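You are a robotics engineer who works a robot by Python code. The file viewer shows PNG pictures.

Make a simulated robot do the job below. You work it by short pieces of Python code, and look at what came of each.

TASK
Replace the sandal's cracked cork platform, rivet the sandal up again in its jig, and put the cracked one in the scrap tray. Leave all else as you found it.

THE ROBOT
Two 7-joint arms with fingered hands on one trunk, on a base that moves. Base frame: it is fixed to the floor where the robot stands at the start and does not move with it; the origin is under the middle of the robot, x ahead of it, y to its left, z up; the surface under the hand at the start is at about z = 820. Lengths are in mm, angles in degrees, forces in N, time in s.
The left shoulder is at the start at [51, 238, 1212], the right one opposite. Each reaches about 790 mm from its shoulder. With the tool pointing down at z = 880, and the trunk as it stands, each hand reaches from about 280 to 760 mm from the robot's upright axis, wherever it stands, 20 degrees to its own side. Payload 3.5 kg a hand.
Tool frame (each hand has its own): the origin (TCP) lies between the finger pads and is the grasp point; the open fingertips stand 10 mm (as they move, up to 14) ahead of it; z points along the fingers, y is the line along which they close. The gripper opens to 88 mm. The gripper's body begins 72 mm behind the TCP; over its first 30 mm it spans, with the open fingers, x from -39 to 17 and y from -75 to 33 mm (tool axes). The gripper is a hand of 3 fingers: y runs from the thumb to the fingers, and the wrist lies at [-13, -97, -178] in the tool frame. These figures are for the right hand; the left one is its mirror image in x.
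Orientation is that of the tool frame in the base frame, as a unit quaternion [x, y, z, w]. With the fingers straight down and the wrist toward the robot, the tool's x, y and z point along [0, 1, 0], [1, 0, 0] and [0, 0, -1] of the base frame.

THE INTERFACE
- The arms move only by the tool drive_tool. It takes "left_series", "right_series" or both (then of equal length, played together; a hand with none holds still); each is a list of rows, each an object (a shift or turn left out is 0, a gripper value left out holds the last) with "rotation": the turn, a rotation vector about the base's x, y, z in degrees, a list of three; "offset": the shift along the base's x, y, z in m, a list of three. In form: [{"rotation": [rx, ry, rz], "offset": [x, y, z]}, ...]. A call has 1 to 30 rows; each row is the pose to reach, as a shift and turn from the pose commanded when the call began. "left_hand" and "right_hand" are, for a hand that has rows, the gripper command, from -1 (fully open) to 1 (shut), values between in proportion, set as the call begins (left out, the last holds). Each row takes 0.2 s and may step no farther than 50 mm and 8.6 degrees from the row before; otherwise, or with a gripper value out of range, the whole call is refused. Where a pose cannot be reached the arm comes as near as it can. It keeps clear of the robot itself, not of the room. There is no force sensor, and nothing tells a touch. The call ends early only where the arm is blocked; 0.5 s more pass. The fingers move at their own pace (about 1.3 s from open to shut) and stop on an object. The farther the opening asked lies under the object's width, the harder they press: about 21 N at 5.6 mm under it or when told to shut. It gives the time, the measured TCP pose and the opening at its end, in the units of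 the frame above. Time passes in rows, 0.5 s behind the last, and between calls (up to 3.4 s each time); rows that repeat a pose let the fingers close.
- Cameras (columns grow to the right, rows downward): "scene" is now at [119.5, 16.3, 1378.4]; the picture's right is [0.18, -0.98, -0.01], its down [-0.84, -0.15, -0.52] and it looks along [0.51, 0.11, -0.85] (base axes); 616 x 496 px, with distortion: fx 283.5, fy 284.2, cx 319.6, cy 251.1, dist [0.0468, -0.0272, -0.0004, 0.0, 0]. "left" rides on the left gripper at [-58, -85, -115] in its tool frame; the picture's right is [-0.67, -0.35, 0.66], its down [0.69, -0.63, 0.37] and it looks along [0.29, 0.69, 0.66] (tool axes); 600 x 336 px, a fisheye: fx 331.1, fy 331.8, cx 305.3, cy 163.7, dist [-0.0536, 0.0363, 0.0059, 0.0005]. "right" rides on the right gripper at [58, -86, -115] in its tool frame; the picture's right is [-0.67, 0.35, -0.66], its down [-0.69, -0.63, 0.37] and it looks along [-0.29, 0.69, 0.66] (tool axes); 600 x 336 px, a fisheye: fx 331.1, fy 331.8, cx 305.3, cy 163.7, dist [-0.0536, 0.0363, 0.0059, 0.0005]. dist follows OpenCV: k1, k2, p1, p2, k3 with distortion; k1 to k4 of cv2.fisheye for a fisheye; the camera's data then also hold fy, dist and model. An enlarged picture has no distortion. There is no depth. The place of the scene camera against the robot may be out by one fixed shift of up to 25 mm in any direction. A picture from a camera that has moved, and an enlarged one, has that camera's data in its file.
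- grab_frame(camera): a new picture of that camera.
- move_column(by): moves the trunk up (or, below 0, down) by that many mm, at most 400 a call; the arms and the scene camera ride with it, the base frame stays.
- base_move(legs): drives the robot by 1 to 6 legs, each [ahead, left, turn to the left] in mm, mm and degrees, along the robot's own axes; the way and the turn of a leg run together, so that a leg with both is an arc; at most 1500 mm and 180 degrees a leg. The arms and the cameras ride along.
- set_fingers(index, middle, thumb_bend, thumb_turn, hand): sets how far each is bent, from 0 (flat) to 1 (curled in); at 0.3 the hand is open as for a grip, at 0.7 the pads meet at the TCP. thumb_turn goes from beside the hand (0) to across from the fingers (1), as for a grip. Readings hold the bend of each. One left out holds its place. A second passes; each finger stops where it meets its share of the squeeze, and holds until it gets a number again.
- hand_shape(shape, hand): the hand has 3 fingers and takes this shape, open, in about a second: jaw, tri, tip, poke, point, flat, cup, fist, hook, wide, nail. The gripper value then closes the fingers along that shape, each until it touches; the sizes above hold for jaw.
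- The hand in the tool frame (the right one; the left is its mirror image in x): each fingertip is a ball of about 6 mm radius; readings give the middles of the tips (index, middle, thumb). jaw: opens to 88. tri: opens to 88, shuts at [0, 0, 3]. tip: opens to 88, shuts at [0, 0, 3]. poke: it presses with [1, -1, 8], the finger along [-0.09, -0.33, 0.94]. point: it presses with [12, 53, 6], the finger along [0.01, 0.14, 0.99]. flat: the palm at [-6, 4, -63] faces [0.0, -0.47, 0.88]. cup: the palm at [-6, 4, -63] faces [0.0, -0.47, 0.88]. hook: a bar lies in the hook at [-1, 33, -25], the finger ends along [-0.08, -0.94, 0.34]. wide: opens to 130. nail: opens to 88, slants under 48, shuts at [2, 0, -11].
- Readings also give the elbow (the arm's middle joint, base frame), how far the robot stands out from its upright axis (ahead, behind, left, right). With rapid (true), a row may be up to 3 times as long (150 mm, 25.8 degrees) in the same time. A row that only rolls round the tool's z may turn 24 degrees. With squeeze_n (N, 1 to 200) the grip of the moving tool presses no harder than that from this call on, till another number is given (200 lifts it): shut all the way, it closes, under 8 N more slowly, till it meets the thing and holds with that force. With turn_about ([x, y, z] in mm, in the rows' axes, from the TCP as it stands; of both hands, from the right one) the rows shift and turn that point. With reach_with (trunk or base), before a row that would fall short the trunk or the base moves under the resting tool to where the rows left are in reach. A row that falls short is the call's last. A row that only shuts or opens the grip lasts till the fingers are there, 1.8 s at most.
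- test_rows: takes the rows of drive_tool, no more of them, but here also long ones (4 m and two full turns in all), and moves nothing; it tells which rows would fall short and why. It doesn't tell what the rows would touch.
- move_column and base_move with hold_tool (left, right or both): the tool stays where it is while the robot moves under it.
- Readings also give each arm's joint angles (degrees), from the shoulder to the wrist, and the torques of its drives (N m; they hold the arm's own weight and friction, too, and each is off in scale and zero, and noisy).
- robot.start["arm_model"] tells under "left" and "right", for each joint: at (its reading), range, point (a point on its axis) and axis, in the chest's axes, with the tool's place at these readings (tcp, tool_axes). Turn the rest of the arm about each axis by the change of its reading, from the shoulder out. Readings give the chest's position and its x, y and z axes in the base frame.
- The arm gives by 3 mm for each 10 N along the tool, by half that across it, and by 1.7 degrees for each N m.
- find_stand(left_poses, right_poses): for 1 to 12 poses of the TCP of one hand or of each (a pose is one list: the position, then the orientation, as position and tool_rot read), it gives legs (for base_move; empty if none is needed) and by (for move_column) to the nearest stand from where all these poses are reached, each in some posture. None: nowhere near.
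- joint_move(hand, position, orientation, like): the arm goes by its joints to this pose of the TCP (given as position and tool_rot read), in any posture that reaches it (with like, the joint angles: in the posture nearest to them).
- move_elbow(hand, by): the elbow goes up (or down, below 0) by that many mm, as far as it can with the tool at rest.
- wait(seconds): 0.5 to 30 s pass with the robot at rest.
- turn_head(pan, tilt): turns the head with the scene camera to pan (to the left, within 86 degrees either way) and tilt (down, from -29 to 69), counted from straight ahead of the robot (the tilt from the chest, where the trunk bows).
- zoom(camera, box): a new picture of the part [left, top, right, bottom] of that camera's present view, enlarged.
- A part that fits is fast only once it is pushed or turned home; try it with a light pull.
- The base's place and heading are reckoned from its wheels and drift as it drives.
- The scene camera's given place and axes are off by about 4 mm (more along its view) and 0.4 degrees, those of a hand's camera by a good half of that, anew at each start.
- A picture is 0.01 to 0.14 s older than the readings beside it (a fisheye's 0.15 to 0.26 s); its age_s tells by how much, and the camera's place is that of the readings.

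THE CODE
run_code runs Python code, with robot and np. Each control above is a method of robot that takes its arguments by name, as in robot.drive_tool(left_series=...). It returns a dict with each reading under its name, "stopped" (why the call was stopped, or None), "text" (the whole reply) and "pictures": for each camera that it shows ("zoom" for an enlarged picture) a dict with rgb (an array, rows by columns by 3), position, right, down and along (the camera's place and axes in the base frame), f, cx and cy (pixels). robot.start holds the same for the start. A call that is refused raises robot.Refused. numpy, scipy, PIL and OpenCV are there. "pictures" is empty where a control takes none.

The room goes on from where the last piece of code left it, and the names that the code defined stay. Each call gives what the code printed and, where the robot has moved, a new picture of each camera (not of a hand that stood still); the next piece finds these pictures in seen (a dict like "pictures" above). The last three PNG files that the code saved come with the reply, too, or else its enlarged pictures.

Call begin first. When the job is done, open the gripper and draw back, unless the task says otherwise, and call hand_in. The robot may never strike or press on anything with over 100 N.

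Request:
begin()

```text
The code runs in /workdir/runs/start0.
time: 0.0
left_position: [495.1, 262.9, 1074.5]
left_tool_rot: [0.707, 0.707, 0.001, 0.0]
left_gripper_width: 87.6
left_shape: jaw
left_bend: [0.3, 0.3, 0.3, 0.97]
left_fingertips: [[-5.9, 48.9, 2.3], [8.9, 50.5, 2.6], [0.6, -50.0, 0.0]]
left_joint angles: [55.9, -12.7, 36.1, 118.8, 47.7, -160.9, 40.3]
left_joint torques: [15.13, 1.84, -3.04, 3.19, 0.3, 0.36, 0.2]
left_elbow: [275.1, 148.6, 1029.0]
right_position: [480.4, -226.3, 1057.0]
right_tool_rot: [0.707, 0.707, 0.0, 0.0]
right_gripper_width: 87.6
right_shape: jaw
right_bend: [0.3, 0.3, 0.3, 0.97]
right_fingertips: [[5.8, 48.4, 1.3], [-8.6, 50.4, 3.3], [0.2, -50.1, 0.6]]
right_joint angles: [47.9, -13.9, 25.6, 122.7, 51.0, -161.6, 49.3]
right_joint torques: [7.23, 0.3, -2.77, 1.79, 0.21, 0.11, -0.03]
right_elbow: [248.7, -148.3, 999.9]
trunk travel left (down, up): [-282.0, 172.0]
robot x, y, heading: [0.1, 1.5, -0.1]
stands out: [559.0, 230.0, 333.0, 316.0]
chest position: [-1.0, -1.2, 1206.0]
chest axes: [[0.9966, 0.0, -0.0827], [0.0, 1.0, -0.0001], [0.0827, 0.0001, 0.9966]]
head pan, tilt: [10.5, 53.8]
at 0 s; pictures: scene, right, left
```

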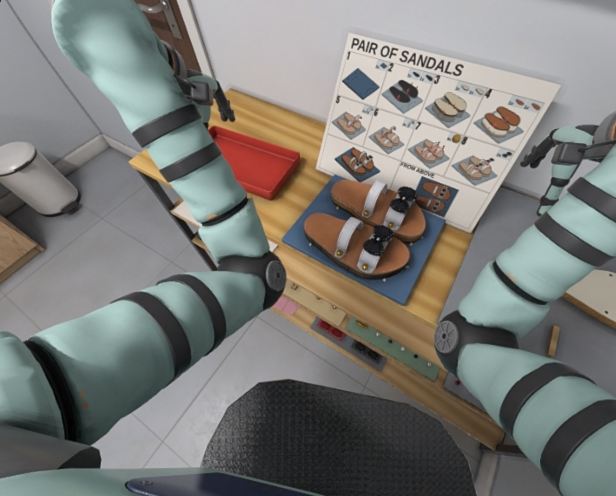

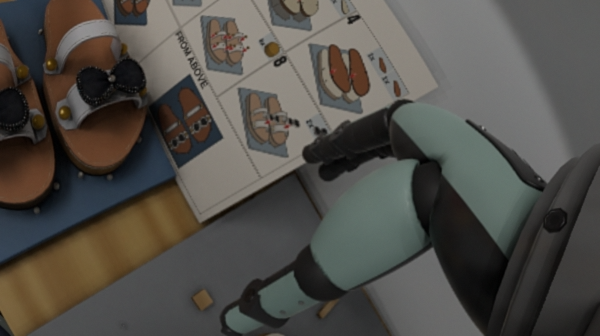

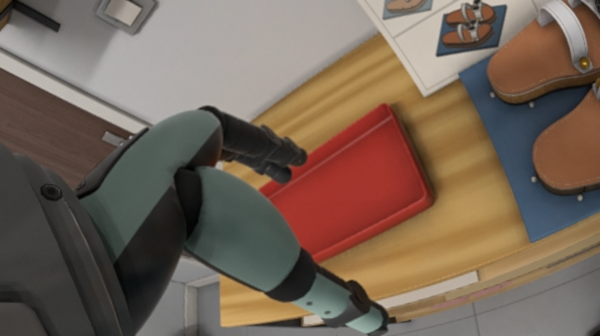

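```python
from PIL import Image
def save(p,name):
    Image.fromarray(np.asarray(p['rgb']).astype(np.uint8)).save(name)
r=robot.zoom(camera='scene',box=[310,25,570,240]); save(r['pictures']['zoom'],'z1.png'); print({k:v for k,v in r['pictures']['zoom'].items() if k!='rgb'}, r['pictures']['zoom']['rgb'].shape)
r=robot.zoom(camera='scene',box=[280,165,450,305]); save(r['pictures']['zoom'],'z2.png')
r=robot.zoom(camera='scene',box=[260,260,480,420]); save(r['pictures']['zoom'],'z3.png')
print(robot.start['arm_model'])
print({k:v for k,v in robot.start['pictures']['scene'].items() if k!='rgb'})
```

```text
{'position': array([ 119.5,   16.3, 1378.4]), 'right': array([ 0.1821, -0.9832, -0.015 ]), 'down': array([-0.8395, -0.1475, -0.5229]), 'along': array([ 0.5119,  0.1079, -0.8523]), 'f': 670.5, 'cx': 27.2, 'cy': 525.8, 'age_s': 0.036} (500, 616, 3)
{'left': {'at': [55.94, -12.71, 36.14, 118.82, 47.68, -160.87, 40.33], 'range': [[-66.0, 170.0], [-23.0, 147.0], [-147.0, 147.0], [2.0, 144.0], [-164.0, 164.0], [-164.0, 164.0], [-172.0, 172.0]], 'point': [[36.5, 172.9, 1.0], [53.0, 237.7, 9.4], [118.1, 207.7, -45.6], [289.8, 147.4, -155.7], [341.6, 185.5, -84.5], [392.3, 274.5, 80.8], [429.1, 274.5, 39.8]], 'axis': [[0.0008, -0.9553, -0.2956], [0.5578, -0.2449, 0.793], [-0.7199, 0.3326, 0.6092], [-0.0045, -0.8799, 0.4751], [-0.261, -0.4576, -0.85], [-0.7513, -0.66, -0.0025], [-0.6677, -0.0006, 0.7444]], 'slides': [False, False, False, False, False, False, False], 'tcp': [504.0, 261.9, -88.2], 'tool_axes': [[0.0001, 1.0, 0.0009], [0.9964, -0.0001, 0.0853], [0.0853, 0.0009, -0.9964]]}, 'right': {'at': [47.94, -13.91, 25.61, 122.72, 51.01, -161.6, 49.29], 'range': [[-66.0, 170.0], [-23.0, 147.0], [-147.0, 147.0], [2.0, 144.0], [-164.0, 164.0], [-164.0, 164.0], [-172.0, 172.0]], 'point':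 [[36.5, -173.1, 1.0], [51.3, -238.5, 7.3], [108.9, -209.3, -55.8], [265.5, -146.8, -185.6], [320.6, -173.4, -111.7], [379.2, -240.2, 61.2], [415.9, -240.2, 20.2]], 'axis': [[-0.0008, -0.9554, 0.2954], [-0.668, -0.2193, -0.7111], [0.6377, 0.324, -0.6989], [0.0573, -0.9247, -0.3764], [0.3017, -0.3434, 0.8894], [0.8226, -0.5648, 0.0653], [0.6671, 0.0, -0.7449]], 'slides': [False, False, False, False, False, False, False], 'tcp': [490.8, -227.5, -107.8], 'tool_axes': [[0.0, 1.0, 0.0], [0.9964, 0.0, 0.0845], [0.0845, 0.0, -0.9964]]}}
{'position': array([ 119.5,   16.3, 1378.4]), 'right': array([ 0.1821, -0.9832, -0.015 ]), 'down': array([-0.8395, -0.1475, -0.5229]), 'along': array([ 0.5119,  0.1079, -0.8523]), 'f': 283.5, 'cx': 319.6, 'cy': 251.1, 'fy': 284.2, 'dist': array([ 0.0468, -0.0272, -0.0004,  0.    ,  0.    ]), 'model': 'radial', 'age_s': 0.036}
at 0 s; pictures: z1.png, z2.png, z3.png
```

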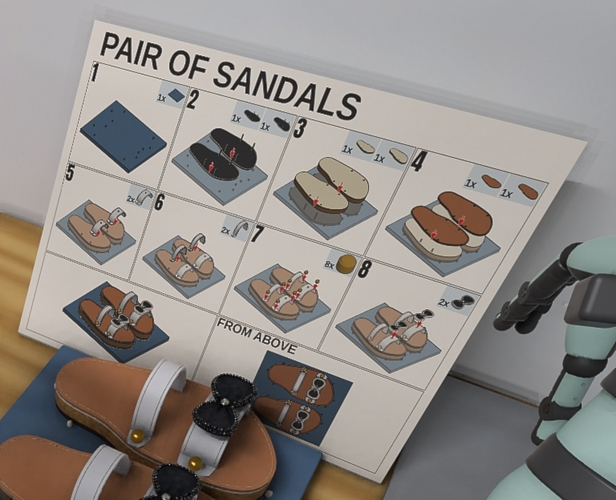

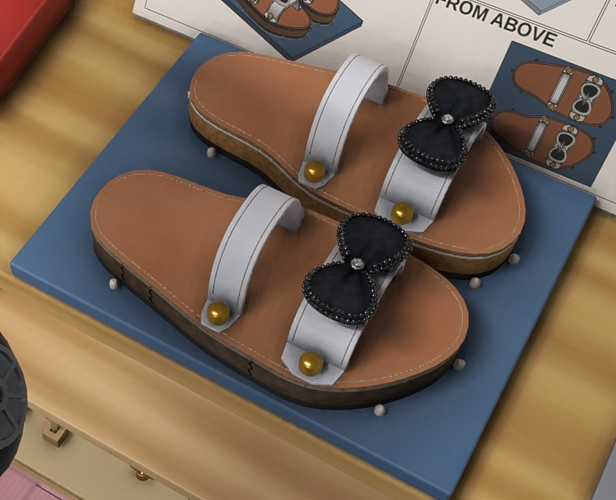

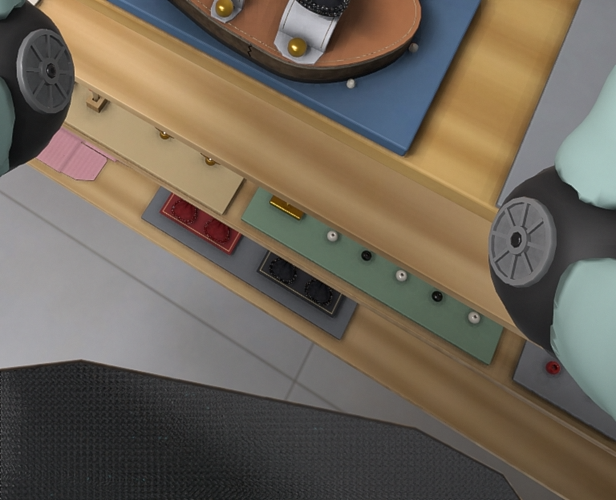

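```python
r=robot.zoom(camera='scene',box=[330,55,440,145]); save(r['pictures']['zoom'],'z1.png')
r=robot.zoom(camera='scene',box=[425,70,545,165]); save(r['pictures']['zoom'],'z2.png')
r=robot.zoom(camera='scene',box=[400,125,520,220]); save(r['pictures']['zoom'],'z3.png')
```

```text
at 0 s; pictures: z1.png, z2.png, z3.png
```

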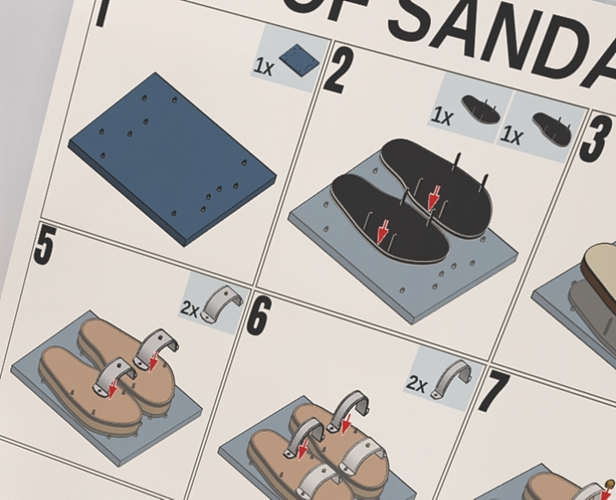

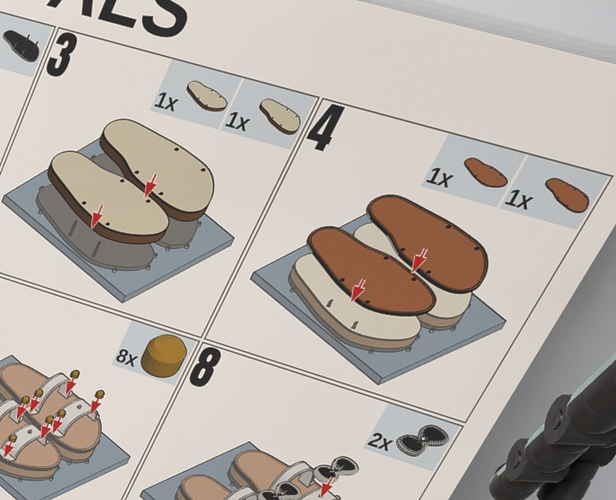

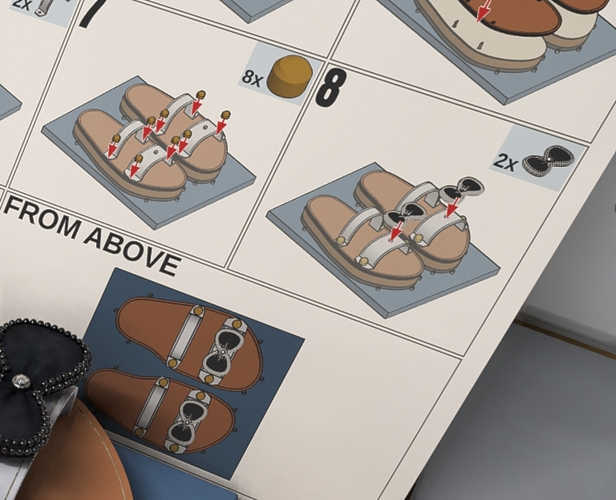

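```python
r=robot.turn_head(pan=-35,tilt=45); save(r['pictures']['scene'],'z1.png') if 'scene' in r['pictures'] else print('nopic')
r=robot.turn_head(pan=50,tilt=45); save(r['pictures']['scene'],'z2.png') if 'scene' in r['pictures'] else print('nopic')
r=robot.turn_head(pan=0,tilt=69); save(r['pictures']['scene'],'z3.png') if 'scene' in r['pictures'] else print('nopic')
print(r['text'])
```

```text
nopic
nopic
nopic
time: 5.1
left_position: [495.4, 262.8, 1074.8]
left_tool_rot: [0.707, 0.707, 0.0, 0.0]
left_gripper_width: 87.6
left_shape: jaw
left_bend: [0.3, 0.3, 0.3, 0.97]
left_fingertips: [[-5.9, 48.9, 2.3], [8.9, 50.5, 2.6], [0.6, -50.0, 0.0]]
left_joint angles: [56.1, -12.7, 36.2, 118.7, 47.6, -160.9, 40.4]
left_joint torques: [15.18, 1.95, -3.14, 3.26, 0.24, 0.31, 0.12]
left_elbow: [274.9, 147.2, 1026.6]
right_position: [480.5, -226.2, 1056.7]
right_tool_rot: [0.707, 0.707, 0.0, 0.0]
right_gripper_width: 87.6
right_shape: jaw
right_bend: [0.3, 0.3, 0.3, 0.97]
right_fingertips: [[5.8, 48.4, 1.3], [-8.6, 50.4, 3.3], [0.2, -50.1, 0.6]]
right_joint angles: [47.9, -13.9, 25.6, 122.7, 51.0, -161.6, 49.3]
right_joint torques: [7.1, 0.32, -2.9, 1.75, 0.2, 0.11, -0.02]
right_elbow: [246.3, -147.8, 998.5]
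trunk travel left (down, up): [-282.0, 172.0]
robot x, y, heading: [0.1, 1.5, -0.1]
stands out: [560.0, 230.0, 333.0, 316.0]
chest position: [-1.0, -1.2, 1206.0]
chest axes: [[0.9966, 0.0, -0.0827], [0.0, 1.0, -0.0001], [0.0827, 0.0001, 0.9966]]
head pan, tilt: [0.1, 68.7]
at 5 s; pictures: scene
```

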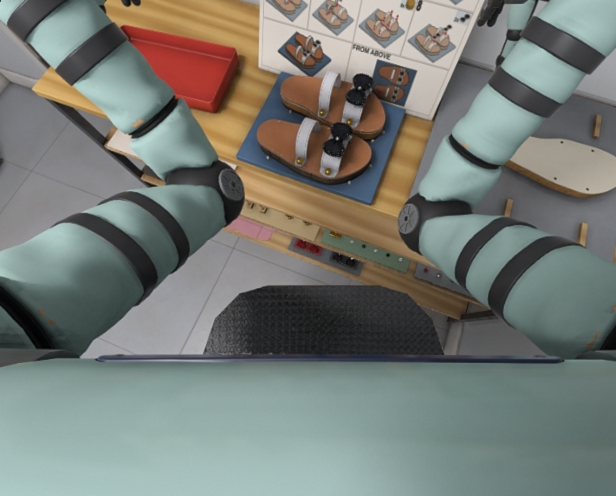

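```python
def grab(cam,name=None):
    r=robot.grab_frame(camera=cam); p=r['pictures'][cam]
    if name: save(p,name)
    return p
def zoom(cam,box,name=None):
    p=robot.zoom(camera=cam,box=[float(b) for b in box])['pictures']['zoom']
    if name: save(p,name)
    return p
S0=robot.start['pictures']['scene']
robot.turn_head(pan=-40,tilt=50); SR=grab('scene','z1.png')
robot.turn_head(pan=50,tilt=45); SL=grab('scene','z2.png')
robot.turn_head(pan=-70,tilt=35); SR2=grab('scene','z3.png')
robot.turn_head(pan=-20,tilt=55)
```

```text
at 13 s; pictures: scene, z1.png, z2.png, z3.png
```

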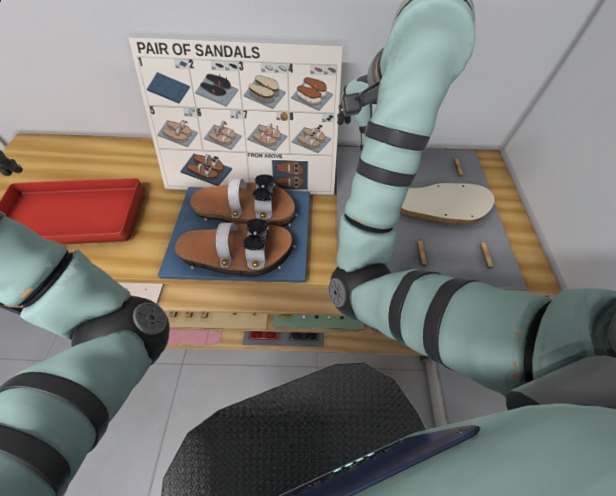

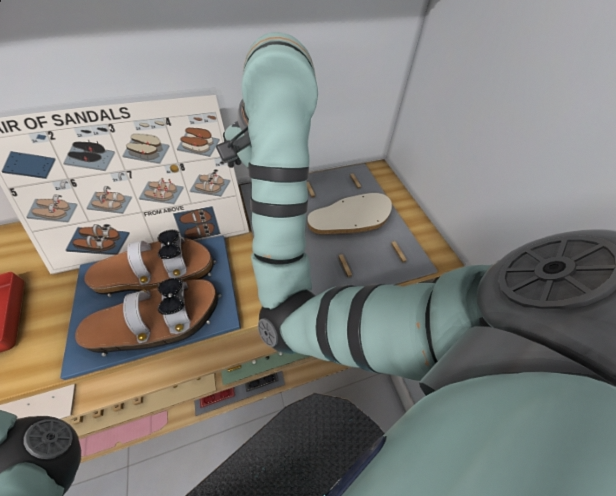

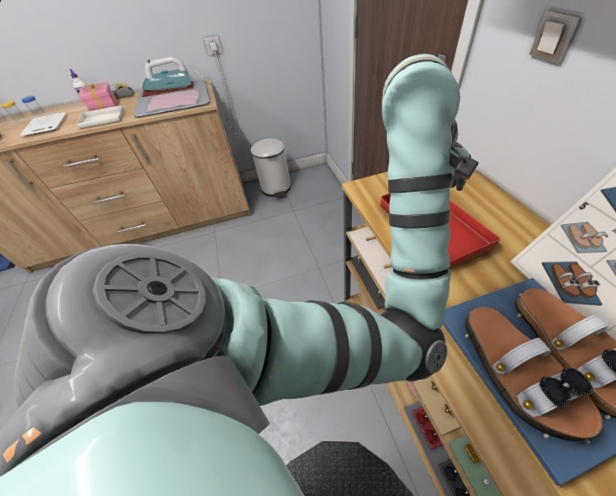

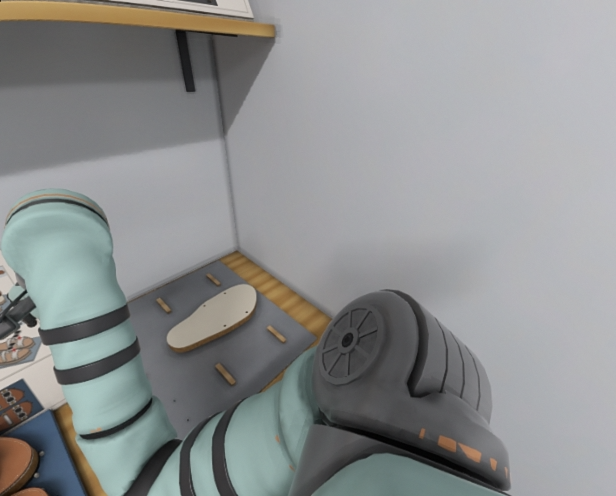

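```python
import cv2
from scipy.spatial.transform import Rotation as Rot
np.set_printoptions(precision=2,suppress=True,linewidth=160)
def camR(p): return np.array([p['right'],p['down'],p['along']],float).T
def ray(p,u,v):
    K=np.array([[p['f'],0,p['cx']],[0,p.get('fy',p['f']),p['cy']],[0,0,1]],float)
    pt=np.array([[[u,v]]],float)
    if 'dist' in p and p['dist'] is not None:
        if 'fish' in str(p.get('model')):
            n=cv2.fisheye.undistortPoints(pt,K,np.array(p['dist'],float)[:4].reshape(4,1))[0,0]
        else:
            n=cv2.undistortPoints(pt,K,np.array(p['dist'],float))[0,0]
    else:
        n=np.array([(u-p['cx'])/K[0,0],(v-p['cy'])/K[1,1]])
    d=camR(p)@np.array([n[0],n[1],1.0]); return np.array(p['position'],float),d/np.linalg.norm(d)
def onz(p,u,v,z):
    o,d=ray(p,u,v); return o+d*(z-o[2])/d[2]
def proj(p,X):
    X=np.atleast_2d(np.array(X,float)); c=(X-np.array(p['position']))@camR(p)
    K=np.array([[p['f'],0,p['cx']],[0,p.get('fy',p['f']),p['cy']],[0,0,1]],float)
    if 'dist' in p and p['dist'] is not None:
        if 'fish' in str(p.get('model')):
            uv=cv2.fisheye.projectPoints(c.reshape(-1,1,3),np.zeros(3),np.zeros(3),K,np.array(p['dist'],float)[:4].reshape(4,1))[0]
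        else:
            uv=cv2.projectPoints(c.reshape(-1,1,3),np.zeros(3),np.zeros(3),K,np.array(p['dist'],float))[0]
        return uv.reshape(-1,2)
    return np.c_[c[:,0]/c[:,2]*K[0,0]+K[0,2],c[:,1]/c[:,2]*K[1,1]+K[1,2]]
def tri(obs):
    A=np.zeros((3,3));b=np.zeros(3);rs=[]
    for p,u,v in obs:
        o,d=ray(p,u,v);M=np.eye(3)-np.outer(d,d);A+=M;b+=M@o;rs.append((o,M))
    X=np.linalg.solve(A,b)
    return X,np.array([np.linalg.norm(M@(X-o)) for o,M in rs])
S1=seen['scene']
print({k:v for k,v in robot.start['pictures']['right'].items() if k!='rgb'})
for n,(u,v) in dict(backL=(15,134),backR=(503,149),frontR=(555,292),front=(160,281),jigFL=(160,277),jigFR=(305,280),jigBR=(311,190),trayFR=(130,240),trayBR=(143,180),matBR=(497,150),matFR=(527,288),matBL=(338,148),platToe=(495,202),platHeel=(400,205),b1=(459,167),b2=(421,252),b3=(487,255),boardBL=(166,190),boardBR=(334,194)).items():
    print(n,onz(S1,u,v,820))
z=zoom('scene',[380,130,560,300],'z1.png')
z=zoom('scene',[160,160,320,290],'z2.png')
```

```text
{'position': array([ 396. , -170.1, 1172.2]), 'right': array([ 0.35, -0.67,  0.65]), 'down': array([-0.63, -0.68, -0.37]), 'along': array([ 0.69, -0.29, -0.66]), 'f': 331.1, 'cx': 305.3, 'cy': 163.7, 'fy': 331.8, 'dist': array([-0.05,  0.04,  0.01,  0.  ]), 'model': 'fisheye', 'age_s': 0.186}
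backL [1056.13  524.37  820.  ]
backR [ 564.8 -778.8  820. ]
frontR [ 159.09 -594.28  820.  ]
front [457.52 182.64 820.  ]
jigFL [466.98 181.92 820.  ]
jigFR [ 359.3 -102.9  820. ]
jigBR [ 596.71 -199.01  820.  ]
trayFR [582.96 236.1  820.  ]
trayBR [763.01 199.08 820.  ]
matBR [ 566.93 -759.44  820.  ]
matFR [ 186.22 -544.12  820.  ]
matBL [ 722.7 -325.3  820. ]
platToe [ 406.32 -630.71  820.  ]
platHeel [ 476.96 -396.14  820.  ]
b1 [ 543.74 -615.32  820.  ]
b2 [ 338.32 -375.99  820.  ]
b3 [ 282.13 -514.12  820.  ]
boardBL [710.79 148.2  820.  ]
boardBR [ 564.92 -250.89  820.  ]
at 13 s; pictures: z1.png, z2.png
```

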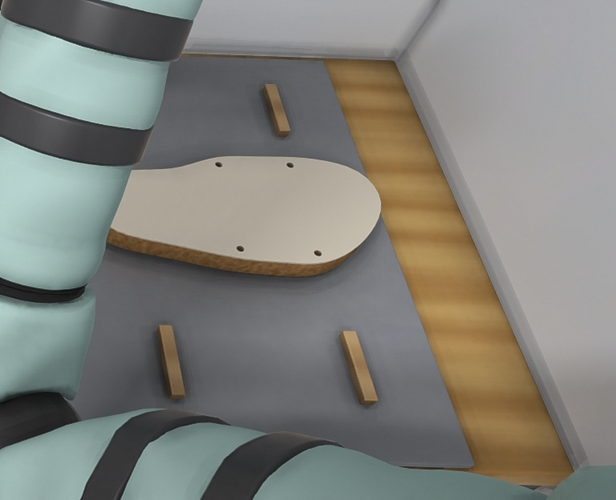

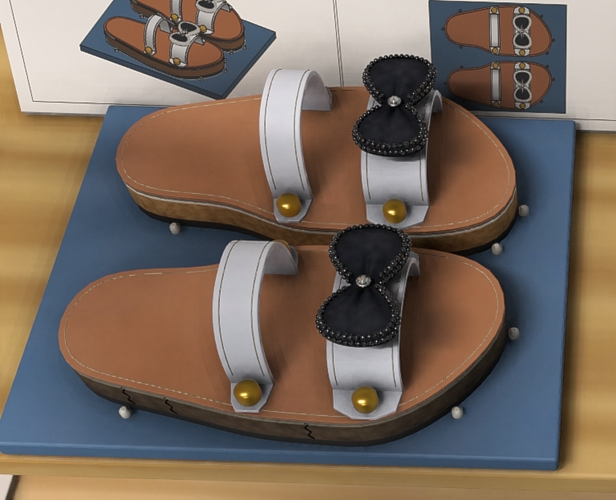

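```python
r=robot.wait(seconds=0.5)
print([k for k in r.keys()])
print([m for m in dir(robot) if not m.startswith('_')])
robot.turn_head(pan=-20,tilt=20); p=grab('scene','z1.png')
robot.turn_head(pan=-20,tilt=55)
```

```text
['stopped', 'text', 'time', 'left_position', 'left_tool_rot', 'left_gripper_width', 'left_shape', 'left_bend', 'left_fingertips', 'left_joint angles', 'left_joint torques', 'left_elbow', 'right_position', 'right_tool_rot', 'right_gripper_width', 'right_shape', 'right_bend', 'right_fingertips', 'right_joint angles', 'right_joint torques', 'right_elbow', 'trunk travel left (down, up)', 'robot x, y, heading', 'stands out', 'chest position', 'chest axes', 'head pan, tilt', 'pictures']
['Refused', 'start']
at 16 s; pictures: scene, z1.png
```

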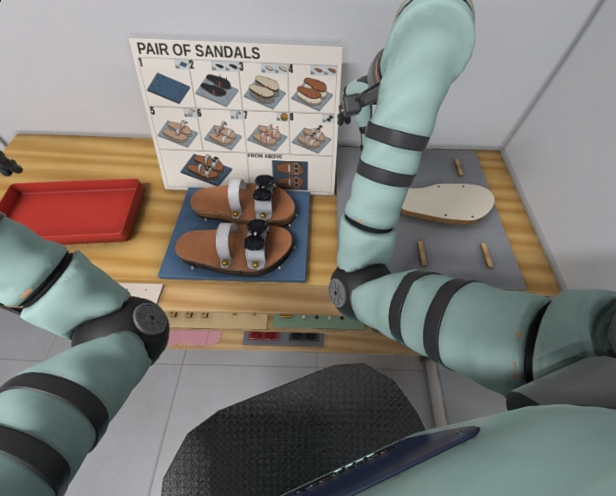

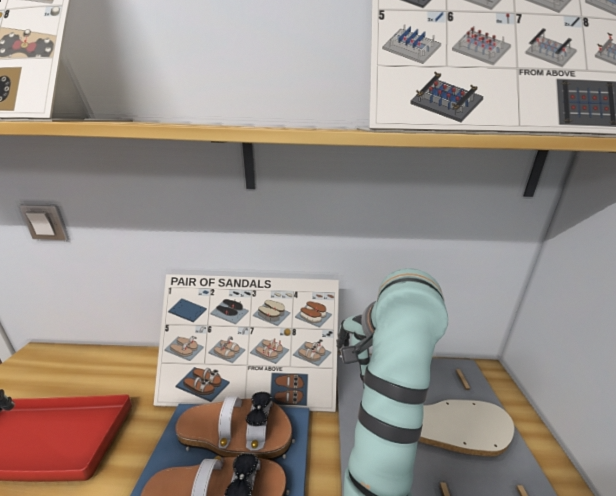

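```python
from scipy.optimize import least_squares
AM=robot.start['arm_model']
def fk_chest(h,q,pts=False):
    m=AM[h]; R=np.eye(3); t=np.zeros(3); P=[]
    for i in range(7):
        a=np.array(m['axis'][i],float); a/=np.linalg.norm(a); p=np.array(m['point'][i],float)
        P.append(R@p+t)
        Ri=Rot.from_rotvec(a*np.radians(q[i]-m['at'][i])).as_matrix()
        t=R@(p-Ri@p)+t; R=R@Ri
    T=np.array(m['tool_axes'],float).T
    U,_,Vt=np.linalg.svd(T); T=U@Vt
    if pts: return R@np.array(m['tcp'])+t,R@T,np.array(P)
    return R@np.array(m['tcp'])+t,R@T
def chest(r):
    C=np.array(r['chest axes'],float).T; U,_,Vt=np.linalg.svd(C); return np.array(r['chest position'],float),U@Vt
def ik(h,pos,R,ch,q0,w=0.02):
    c,C=ch; pc=C.T@(np.array(pos,float)-c); Rc=C.T@R
    lo,hi=np.array(AM[h]['range']).T; q0=np.clip(np.array(q0,float),lo+3,hi-3)
    def f(q):
        p,Rr=fk_chest(h,q)
        return np.r_[p-pc,np.degrees(Rot.from_matrix(Rr@Rc.T).as_rotvec())*3,w*(q-q0)]
    s=least_squares(f,q0,bounds=(lo+2,hi-2))
    e=f(s.x); p,Rr,P=fk_chest(h,s.x,True)
    return s.x,np.linalg.norm(e[:3]),np.linalg.norm(e[3:6])/3,(P@C.T+c)
RD=np.array([[0,1,0],[1,0,0],[0,0,-1]],float).T
def Rz(a): return Rot.from_euler('z',a,degrees=True).as_matrix()
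def Ry(a): return Rot.from_euler('y',a,degrees=True).as_matrix()
def Rx(a): return Rot.from_euler('x',a,degrees=True).as_matrix()
ch=chest(r)
for h in ['left','right']:
    p,R=fk_chest(h,r[h+'_joint angles']); print(ch[1]@p+ch[0],r[h+'_position'])
q0=r['right_joint angles']
for pos in [(420,0,870),(420,100,870),(500,100,870),(420,-100,870),(590,-350,850),(450,-400,850),(700,-300,850)]:
    out=[]
    for yaw in [-90,-45,0,45,90,135]:
        q,e,ea,P=ik('right',pos,Rz(yaw)@RD,ch,q0)
        out.append(f"{yaw}:{e:.0f}/{ea:.0f} elb{P[3].round()}")
    print(pos,out)
```

```text
[ 494.39  260.61 1076.98] [495.4, 262.7, 1074.8]
[ 479.13 -228.81 1057.65] [480.4, -226.2, 1056.7]
(420, 0, 870) ['-90:24/14 elb[ 158. -110.  957.]', '-45:0/0 elb[ 135. -111.  947.]', '0:0/0 elb[ 137. -191.  922.]', '45:0/0 elb[ 127. -184.  920.]', '90:0/0 elb[ 163. -123.  953.]', '135:0/0 elb[ 240. -171.  984.]']
(420, 100, 870) ['-90:40/24 elb[202. -97. 990.]', '-45:0/0 elb[208. -90. 999.]', '0:0/0 elb[ 167. -134.  950.]', '45:0/0 elb[ 160. -153.  940.]', '90:0/0 elb[ 182. -112.  968.]', '135:0/0 elb[ 246.  -96. 1027.]']
(500, 100, 870) ['-90:17/10 elb[ 278.  -39. 1159.]', '-45:0/0 elb[ 254.  -73. 1057.]', '0:0/0 elb[ 212. -117.  984.]', '45:0/0 elb[ 208. -129.  975.]', '90:0/0 elb[ 247. -105. 1023.]', '135:10/4 elb[ 313. -100. 1134.]']
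(420, -100, 870) ['-90:9/4 elb[ 145. -117.  948.]', '-45:0/0 elb[ 116. -165.  921.]', '0:0/0 elb[ 101. -230.  908.]', '45:0/0 elb[ 106. -185.  914.]', '90:0/0 elb[ 168. -156.  943.]', '135:0/0 elb[ 241. -268.  976.]']
(590, -350, 850) ['-90:0/0 elb[ 290. -253. 1024.]', '-45:0/0 elb[ 231. -283.  970.]', '0:0/0 elb[ 222. -291.  965.]', '45:0/0 elb[ 270. -307. 1012.]', '90:11/4 elb[ 324. -340. 1122.]', '135:31/12 elb[ 335. -317. 1131.]']
(450, -400, 850) ['-90:0/0 elb[ 173. -244.  932.]', '-45:0/0 elb[ 117. -277.  914.]', '0:0/0 elb[ 132. -267.  917.]', '45:0/0 elb[ 197. -281.  947.]', '90:0/0 elb[ 211. -364.  985.]', '135:0/0 elb[ 246. -409. 1051.]']
(700, -300, 850) ['-90:33/11 elb[ 344. -226. 1124.]', '-45:4/1 elb[ 342. -240. 1119.]', '0:0/0 elb[ 322. -281. 1079.]', '45:20/7 elb[ 335. -302. 1120.]', '90:50/18 elb[ 338. -303. 1129.]', '135:71/27 elb[ 344. -286. 1139.]']
at 16 s; pictures: none, as the robot has not moved
```

```python
r=robot.base_move(legs=[[0,0,-21],[0,50,0]])
print(r['text'])
robot.turn_head(pan=0,tilt=55)
```

```text
time: 18.6
left_position: [575.7, 115.9, 1074.4]
left_tool_rot: [0.825, 0.565, -0.001, 0.0]
left_gripper_width: 87.6
left_shape: jaw
left_bend: [0.3, 0.3, 0.3, 0.97]
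left_fingertips: [[-5.9, 48.9, 2.3], [8.9, 50.5, 2.6], [0.6, -50.0, 0.0]]
left_joint angles: [55.9, -12.7, 36.2, 118.8, 47.7, -160.9, 40.3]
left_joint torques: [15.72, 0.88, -3.43, 3.41, 0.24, 0.38, 0.18]
left_elbow: [328.6, 85.3, 1027.3]
right_position: [384.8, -334.2, 1056.3]
right_tool_rot: [0.825, 0.565, -0.001, 0.0]
right_gripper_width: 87.6
right_shape: jaw
right_bend: [0.3, 0.3, 0.3, 0.97]
right_fingertips: [[5.8, 48.4, 1.3], [-8.6, 50.4, 3.3], [0.2, -50.1, 0.6]]
right_joint angles: [47.9, -13.9, 25.6, 122.7, 50.9, -161.6, 49.3]
right_joint torques: [6.8, 0.82, -2.81, 1.76, 0.2, 0.1, -0.04]
right_elbow: [193.7, -178.7, 1003.8]
trunk travel left (down, up): [-282.0, 172.0]
robot x, y, heading: [17.8, 46.3, -21.4]
stands out: [559.0, 264.0, 336.0, 314.0]
chest position: [18.0, 53.1, 1205.9]
chest axes: [[0.9292, -0.3603, -0.0827], [0.3614, 0.9324, -0.002], [0.0779, -0.0281, 0.9966]]
head pan, tilt: [-20.1, 55.0]
at 20 s; pictures: scene, right, left
```

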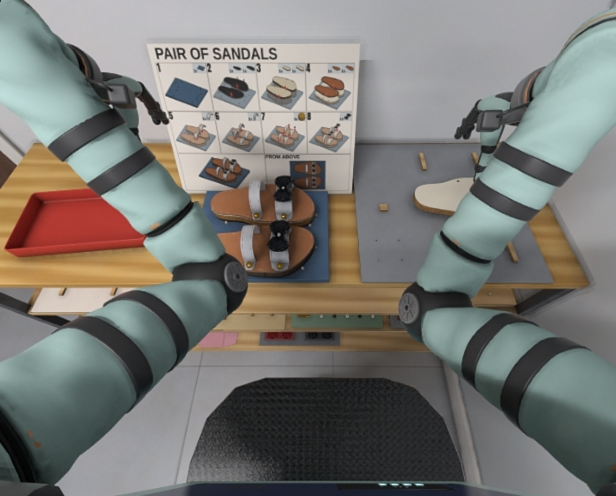

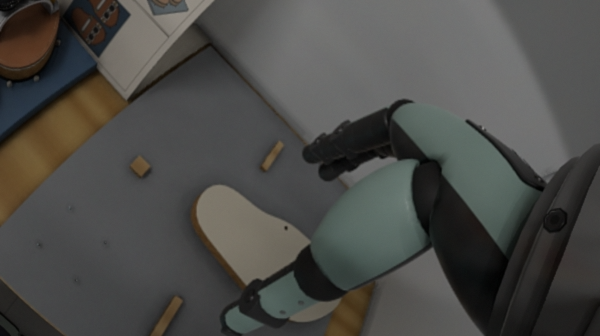

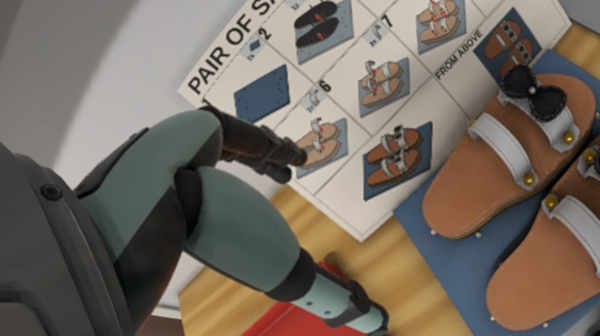

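```python
HEAD=-21.2; RW=Rz(HEAD); OW=np.array([17.8,46.3,0.])
def toW(p): return RW.T@(np.array(p,float)-OW)
def toB(p): return RW@np.array(p,float)+OW
def camW(p):
    q=dict(p); q['position']=toW(p['position'])
    for k in ['right','down','along']: q[k]=RW.T@np.array(p[k],float)
    return q
ST={}
def upd(r):
    if 'left_position' in r: ST.update({k:v for k,v in r.items() if k!='pictures'})
    return r
def pose(h,r=None):
    r=r or ST
    return toW(r[h+'_position']),RW.T@Rot.from_quat(r[h+'_tool_rot']).as_matrix()
def chestW():
    c,C=chest(ST); return toW(c),RW.T@C
def grab(cam,name=None):
    r=upd(robot.grab_frame(camera=cam)); p=camW(r['pictures'][cam])
    if name: save(p,name)
    return p
def zoom(cam,box,name=None):
    r=upd(robot.zoom(camera=cam,box=[float(b) for b in box])); p=camW(r['pictures']['zoom'])
    if name: save(p,name)
    return p
upd(robot.wait(seconds=0.5))
print(pose('left'),pose('right'))
S2=grab('scene')
Z1=zoom('scene',[355,180,455,280],'z1.png')
Z2=zoom('right',[20,130,200,310],'z2.png')
Z3=zoom('left',[450,60,600,260],'z3.png')
print(robot.zoom(camera='scene',box=[0,0,100,100])['text'])
```

```text
(array([ 495.51,  264.16, 1074.5 ]), array([[-0.,  1., -0.],
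       [ 1.,  0., -0.],
       [-0., -0., -1.]])) (array([ 480.94, -224.79, 1056.7 ]), array([[-0.,  1.,  0.],
       [ 1.,  0.,  0.],
       [ 0.,  0., -1.]]))
4.59 times; it has an f, cx and cy of its own
at 20 s; pictures: scene, z1.png, z2.png, z3.png
```

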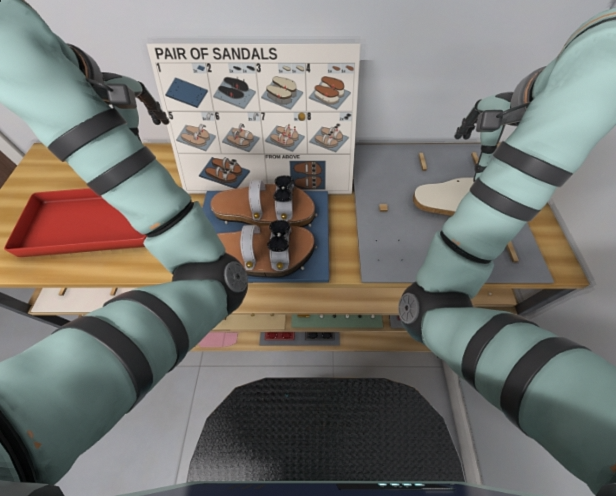

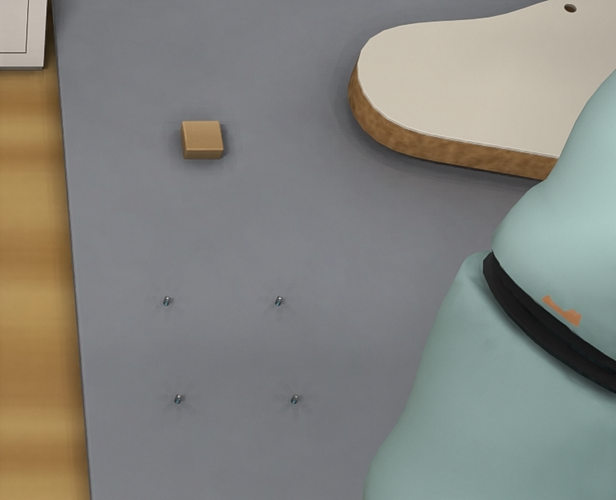

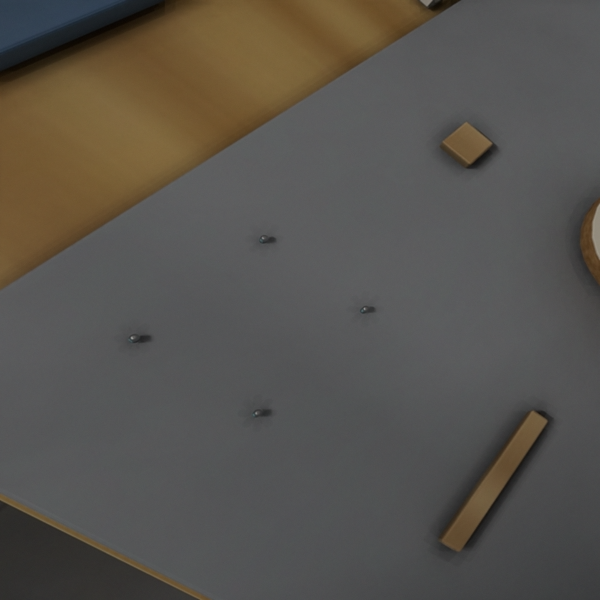

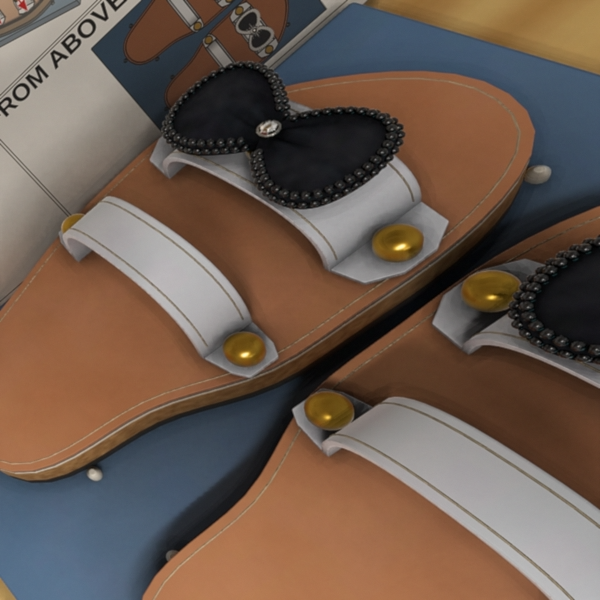

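```python
def rows_for(dp,dR,step=30,astep=7,n=None):
    rv=np.degrees(Rot.from_matrix(dR).as_rotvec())
    if n is None: n=int(max(1,np.ceil(np.linalg.norm(dp)/step),np.ceil(np.linalg.norm(rv)/astep)))
    return [dict(offset=[float(x) for x in (RW@dp)*(i+1)/n/1000],rotation=[float(x) for x in (RW@rv)*(i+1)/n]) for i in range(n)]
def show(h):
    p,R=pose(h); 
    print(h,'pos',p.round(1),'rot',np.degrees(Rot.from_matrix(R@RD.T).as_rotvec()).round(1),'w',ST[h+'_gripper_width'],'elbow',toW(ST[h+'_elbow']).round(),'q',ST[h+'_joint angles'],'chestz',ST['chest position'][2],'stopped',ST.get('stopped'))
def rel(h,dp=(0,0,0),dR=None,step=30,astep=7,grip=None,hold=0,n=None,quiet=False,**kw):
    dp=np.array(dp,float); dR=np.eye(3) if dR is None else dR
    rows=rows_for(dp,dR,step,astep,n); rows+= [rows[-1]]*hold
    a={h+'_series':rows}
    if grip is not None: a[h+'_hand']=float(grip)
    r=upd(robot.drive_tool(**a,**kw))
    if r['stopped']: print('STOPPED',r['stopped'])
    if not quiet: show(h)
    return r
def go(h,pos=None,R=None,step=30,astep=7,fix=0,quiet=False,**kw):
    p0,R0=pose(h); pos=p0 if pos is None else np.array(pos,float); R=R0 if R is None else R
    r=rel(h,pos-p0,R@R0.T,step,astep,quiet=True,**kw)
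    for i in range(fix):
        if r['stopped']: break
        p0,R0=pose(h)
        if np.linalg.norm(pos-p0)<0.3 and np.degrees(Rot.from_matrix(R@R0.T).magnitude())<0.2: break
        r=rel(h,pos-p0,R@R0.T,quiet=True)
    if not quiet: show(h)
    return r
def test(h,pos,R):
    p0,R0=pose(h); rows=rows_for(np.array(pos,float)-p0,R@R0.T)
    print(robot.test_rows(**{h+'_series':rows})['text'])
test('left',(430,330,990),RD)
test('right',(430,0,970),RD)
go('left',(430,330,990),RD)
go('right',(430,0,970),RD)
```

```text
every row is in reach
left fingertips at the last pose, as now bent (base frame): [[580.0, 177.0, 989.0], [586.0, 190.0, 988.0], [490.0, 217.0, 990.0]]
every row is in reach
right fingertips at the last pose, as now bent (base frame): [[465.0, -122.0, 969.0], [461.0, -135.0, 968.0], [371.0, -91.0, 970.0]]
left pos [428.5 329.4 992.1] rot [0. 0. 0.] w 87.6 elbow [179. 265. 938.] q [27.2, 4.6, 28.3, 129.1, 74.9, -155.2, 50.7] chestz 1208.3 stopped None
right pos [428.8  -1.5 972. ] rot [-0.1  0.1  0. ] w 87.6 elbow [ 210. -189.  956.] q [36.0, -2.2, -32.6, 114.9, 49.9, -147.4, 98.1] chestz 1208.2 stopped None
at 25 s; pictures: scene, right, left
```

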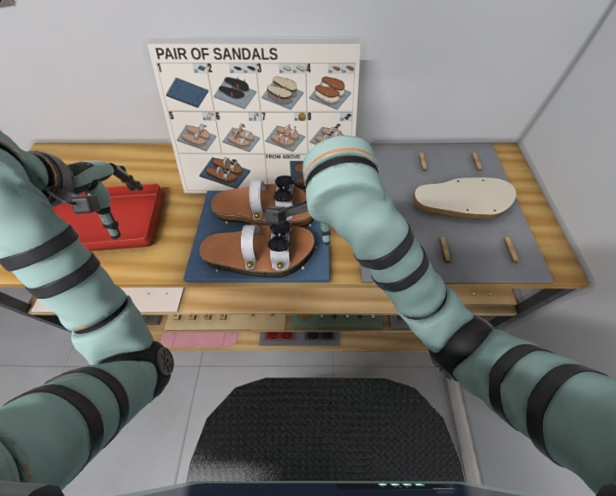

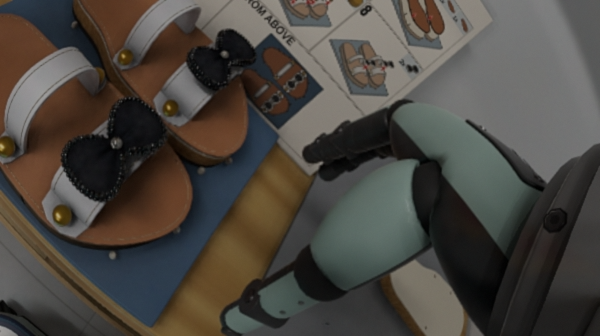

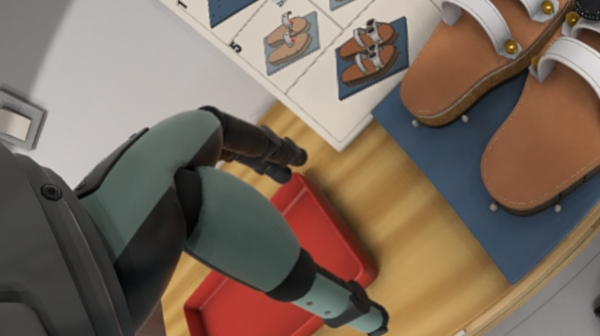

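```python
LAST={}
def look(cam,X,half,name=None,size=800,up=None,base=None):
    X=np.array(X,float)
    p=base or grab(cam)
    o=p['position']; a=X-o; D=np.linalg.norm(a); a/=D
    upv=np.array(up if up is not None else (0,0,1),float)
    rt=np.cross(a,upv); rt/=np.linalg.norm(rt); dn=np.cross(a,rt)
    th=np.linspace(0,2*np.pi,24)
    uv=proj(p,X+half*(np.outer(np.cos(th),rt)+np.outer(np.sin(th),dn)))
    H,W_=p['rgb'].shape[:2]
    box=[max(0,uv[:,0].min()),max(0,uv[:,1].min()),min(W_,uv[:,0].max()),min(H,uv[:,1].max())]
    if box[2]-box[0]<8 or box[3]-box[1]<8: print('out of view',cam,box); return None
    z=zoom(cam,box)
    f=size/2/(half/D)
    v=dict(position=z['position'],right=rt,down=dn,along=a,f=f,cx=(size-1)/2,cy=(size-1)/2,cam=cam,src=z)
    Kz=np.array([[z['f'],0,z['cx']],[0,z['f'],z['cy']],[0,0,1]]); Kv=np.array([[f,0,v['cx']],[0,f,v['cy']],[0,0,1]])
    Hm=Kv@np.linalg.inv(camR(v))@camR(z)@np.linalg.inv(Kz)
    v['rgb']=cv2.warpPerspective(np.asarray(z['rgb']).astype(np.uint8),Hm,(size,size),flags=cv2.INTER_CUBIC)
    if cam!='scene': v['tool']=pose(cam)
    if name: sv(v,name)
    LAST[cam]=v
    return v
def sv(v,name,pts=None,gain=None,lines=None):
    im=np.asarray(v['rgb']).astype(np.float32)
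    g=gain if gain is not None else min(2.2,235/max(1,np.percentile(im,99.5)))
    im=np.clip(255*(np.clip(im*g,0,255)/255)**0.85,0,255).astype(np.uint8).copy()
    if pts is not None:
        for u,w in proj(v,pts): 
            if abs(u)<5000 and abs(w)<5000: cv2.drawMarker(im,(int(round(u)),int(round(w))),(0,255,0),cv2.MARKER_CROSS,9,1)
    if lines is not None:
        for L in lines:
            uv=proj(v,L); cv2.polylines(im,[np.round(np.clip(uv,-9000,9000)*16).astype(np.int32)],False,(0,255,255),1,cv2.LINE_AA,4)
    Image.fromarray(im).save(name)
A1=look('right',(450,110,860),80,'z1.png',up=(1,0,0))
A2=look('left',(470,200,850),110,'z2.png',up=(1,0,0))
A3=look('scene',(450,130,850),130,'z3.png',up=(1,0,0))
```

```text
at 25 s; pictures: z1.png, z2.png, z3.png
```

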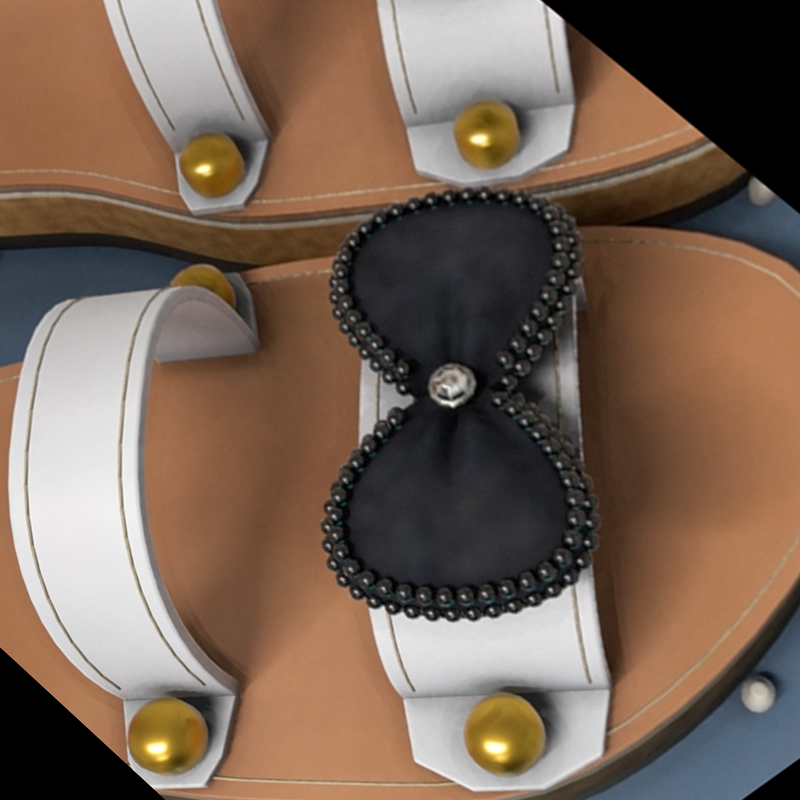

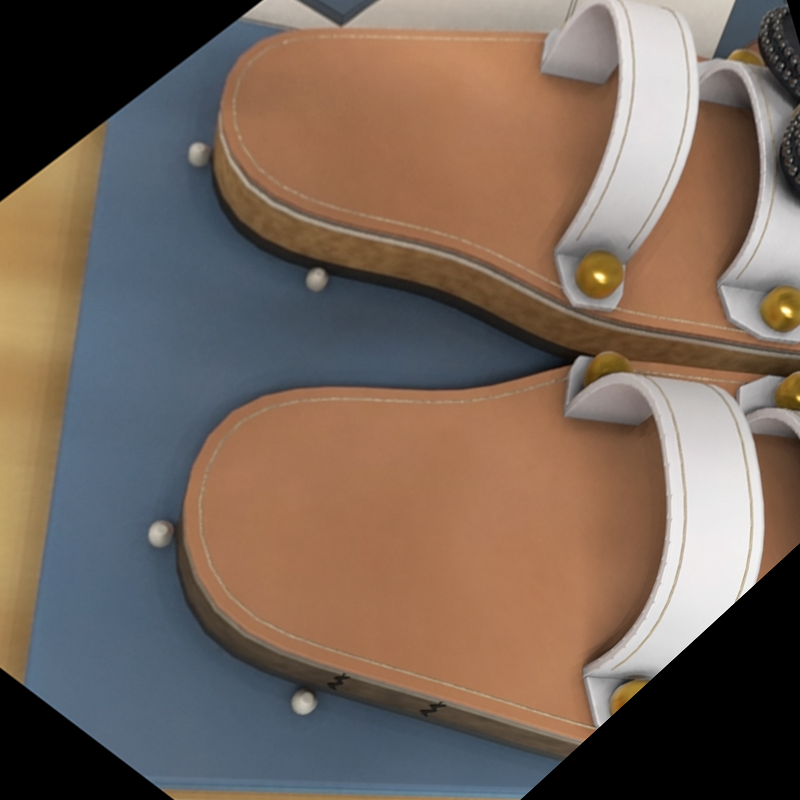

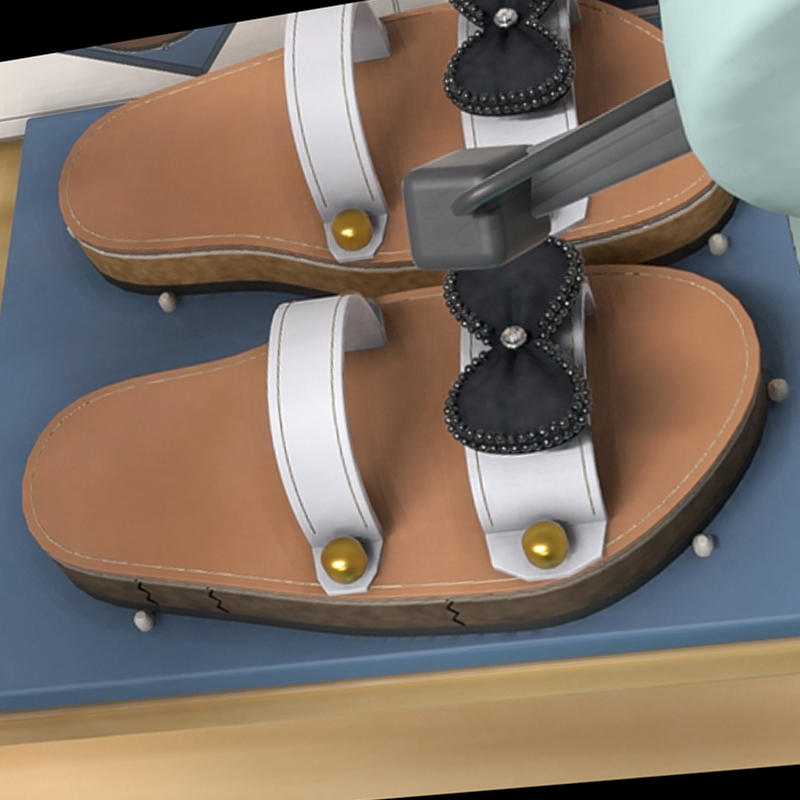

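```python
print('cap RN',tri([(A1,168,736),(A3,344,558)]))
print('cap FN',tri([(A1,504,733),(A3,545,544)]))
print('far sandal cap RN',tri([(A1,212,164),(A3,351,229),(A2,599,273)]))
print('far sandal cap FN',tri([(A1,486,134),(A2,786,309)]))
print('gem',tri([(A1,452,385),(A3,513,337)]))
print('pin toe',tri([(A1,758,693),(A3,703,545)]))
print('pin heel side',tri([(A2,304,701),(A3,143,620)]))
print('cap RF',tri([(A1,203,296),(A2,607,376)]))
print('tab corner',tri([(A1,257,352),(A3,388,345)]))
```

```text
cap RN (array([380.43, 142.36, 880.49]), array([3.13, 3.13]))
cap FN (array([381.88,  85.52, 869.64]), array([4.13, 4.13]))
far sandal cap RN (array([506.68, 145.93, 870.09]), array([3.58, 4.05, 1.09]))
far sandal cap FN (array([502.2 ,  88.74, 873.49]), array([0.74, 0.74]))
gem (array([421.63,  83.7 , 921.81]), array([3.88, 3.88]))
pin toe (array([396.93,  42.23, 825.01]), array([4., 4.]))
pin heel side (array([390.54, 220.32, 831.26]), array([0.71, 0.71]))
cap RF (array([472.48, 148.43, 872.65]), array([0.7, 0.7]))
tab corner (array([440.48, 123.51, 900.23]), array([2.71, 2.71]))
at 25 s; pictures: none, as the robot has not moved
```

```python
go('right',(450,90,975),Rz(45)@RD)
B1=look('right',(440,115,870),85,'z1.png',up=(1,0,0))
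go('right',(470,90,975),Rz(90)@RD)
B2=look('right',(440,115,870),85,'z2.png',up=(1,0,0))
go('left',(470,260,975),Rz(-70)@RD)
B3=look('left',(440,125,870),85,'z3.png',up=(1,0,0))
```

```text
right pos [450.9  91.6 974.6] rot [-0.2  0.1 44.8] w 87.6 elbow [ 297. -233. 1036.] q [56.2, 11.4, -44.0, 99.8, 66.1, -103.2, 58.1] chestz 1206.4 stopped None
right pos [468.2  88.7 975.4] rot [ 0.5  0.3 90.2] w 87.6 elbow [ 316. -227. 1067.] q [62.5, 12.2, -38.8, 79.9, 97.1, -95.7, -1.2] chestz 1206.4 stopped None
left pos [469.4 261.  975.7] rot [ -0.3  -0.2 -70.2] w 87.6 elbow [213. 367. 986.] q [32.8, 27.7, 10.1, 100.5, 116.8, -139.2, 7.2] chestz 1206.1 stopped None
at 31 s; pictures: scene, right, left, z1.png, z2.png, z3.png
```

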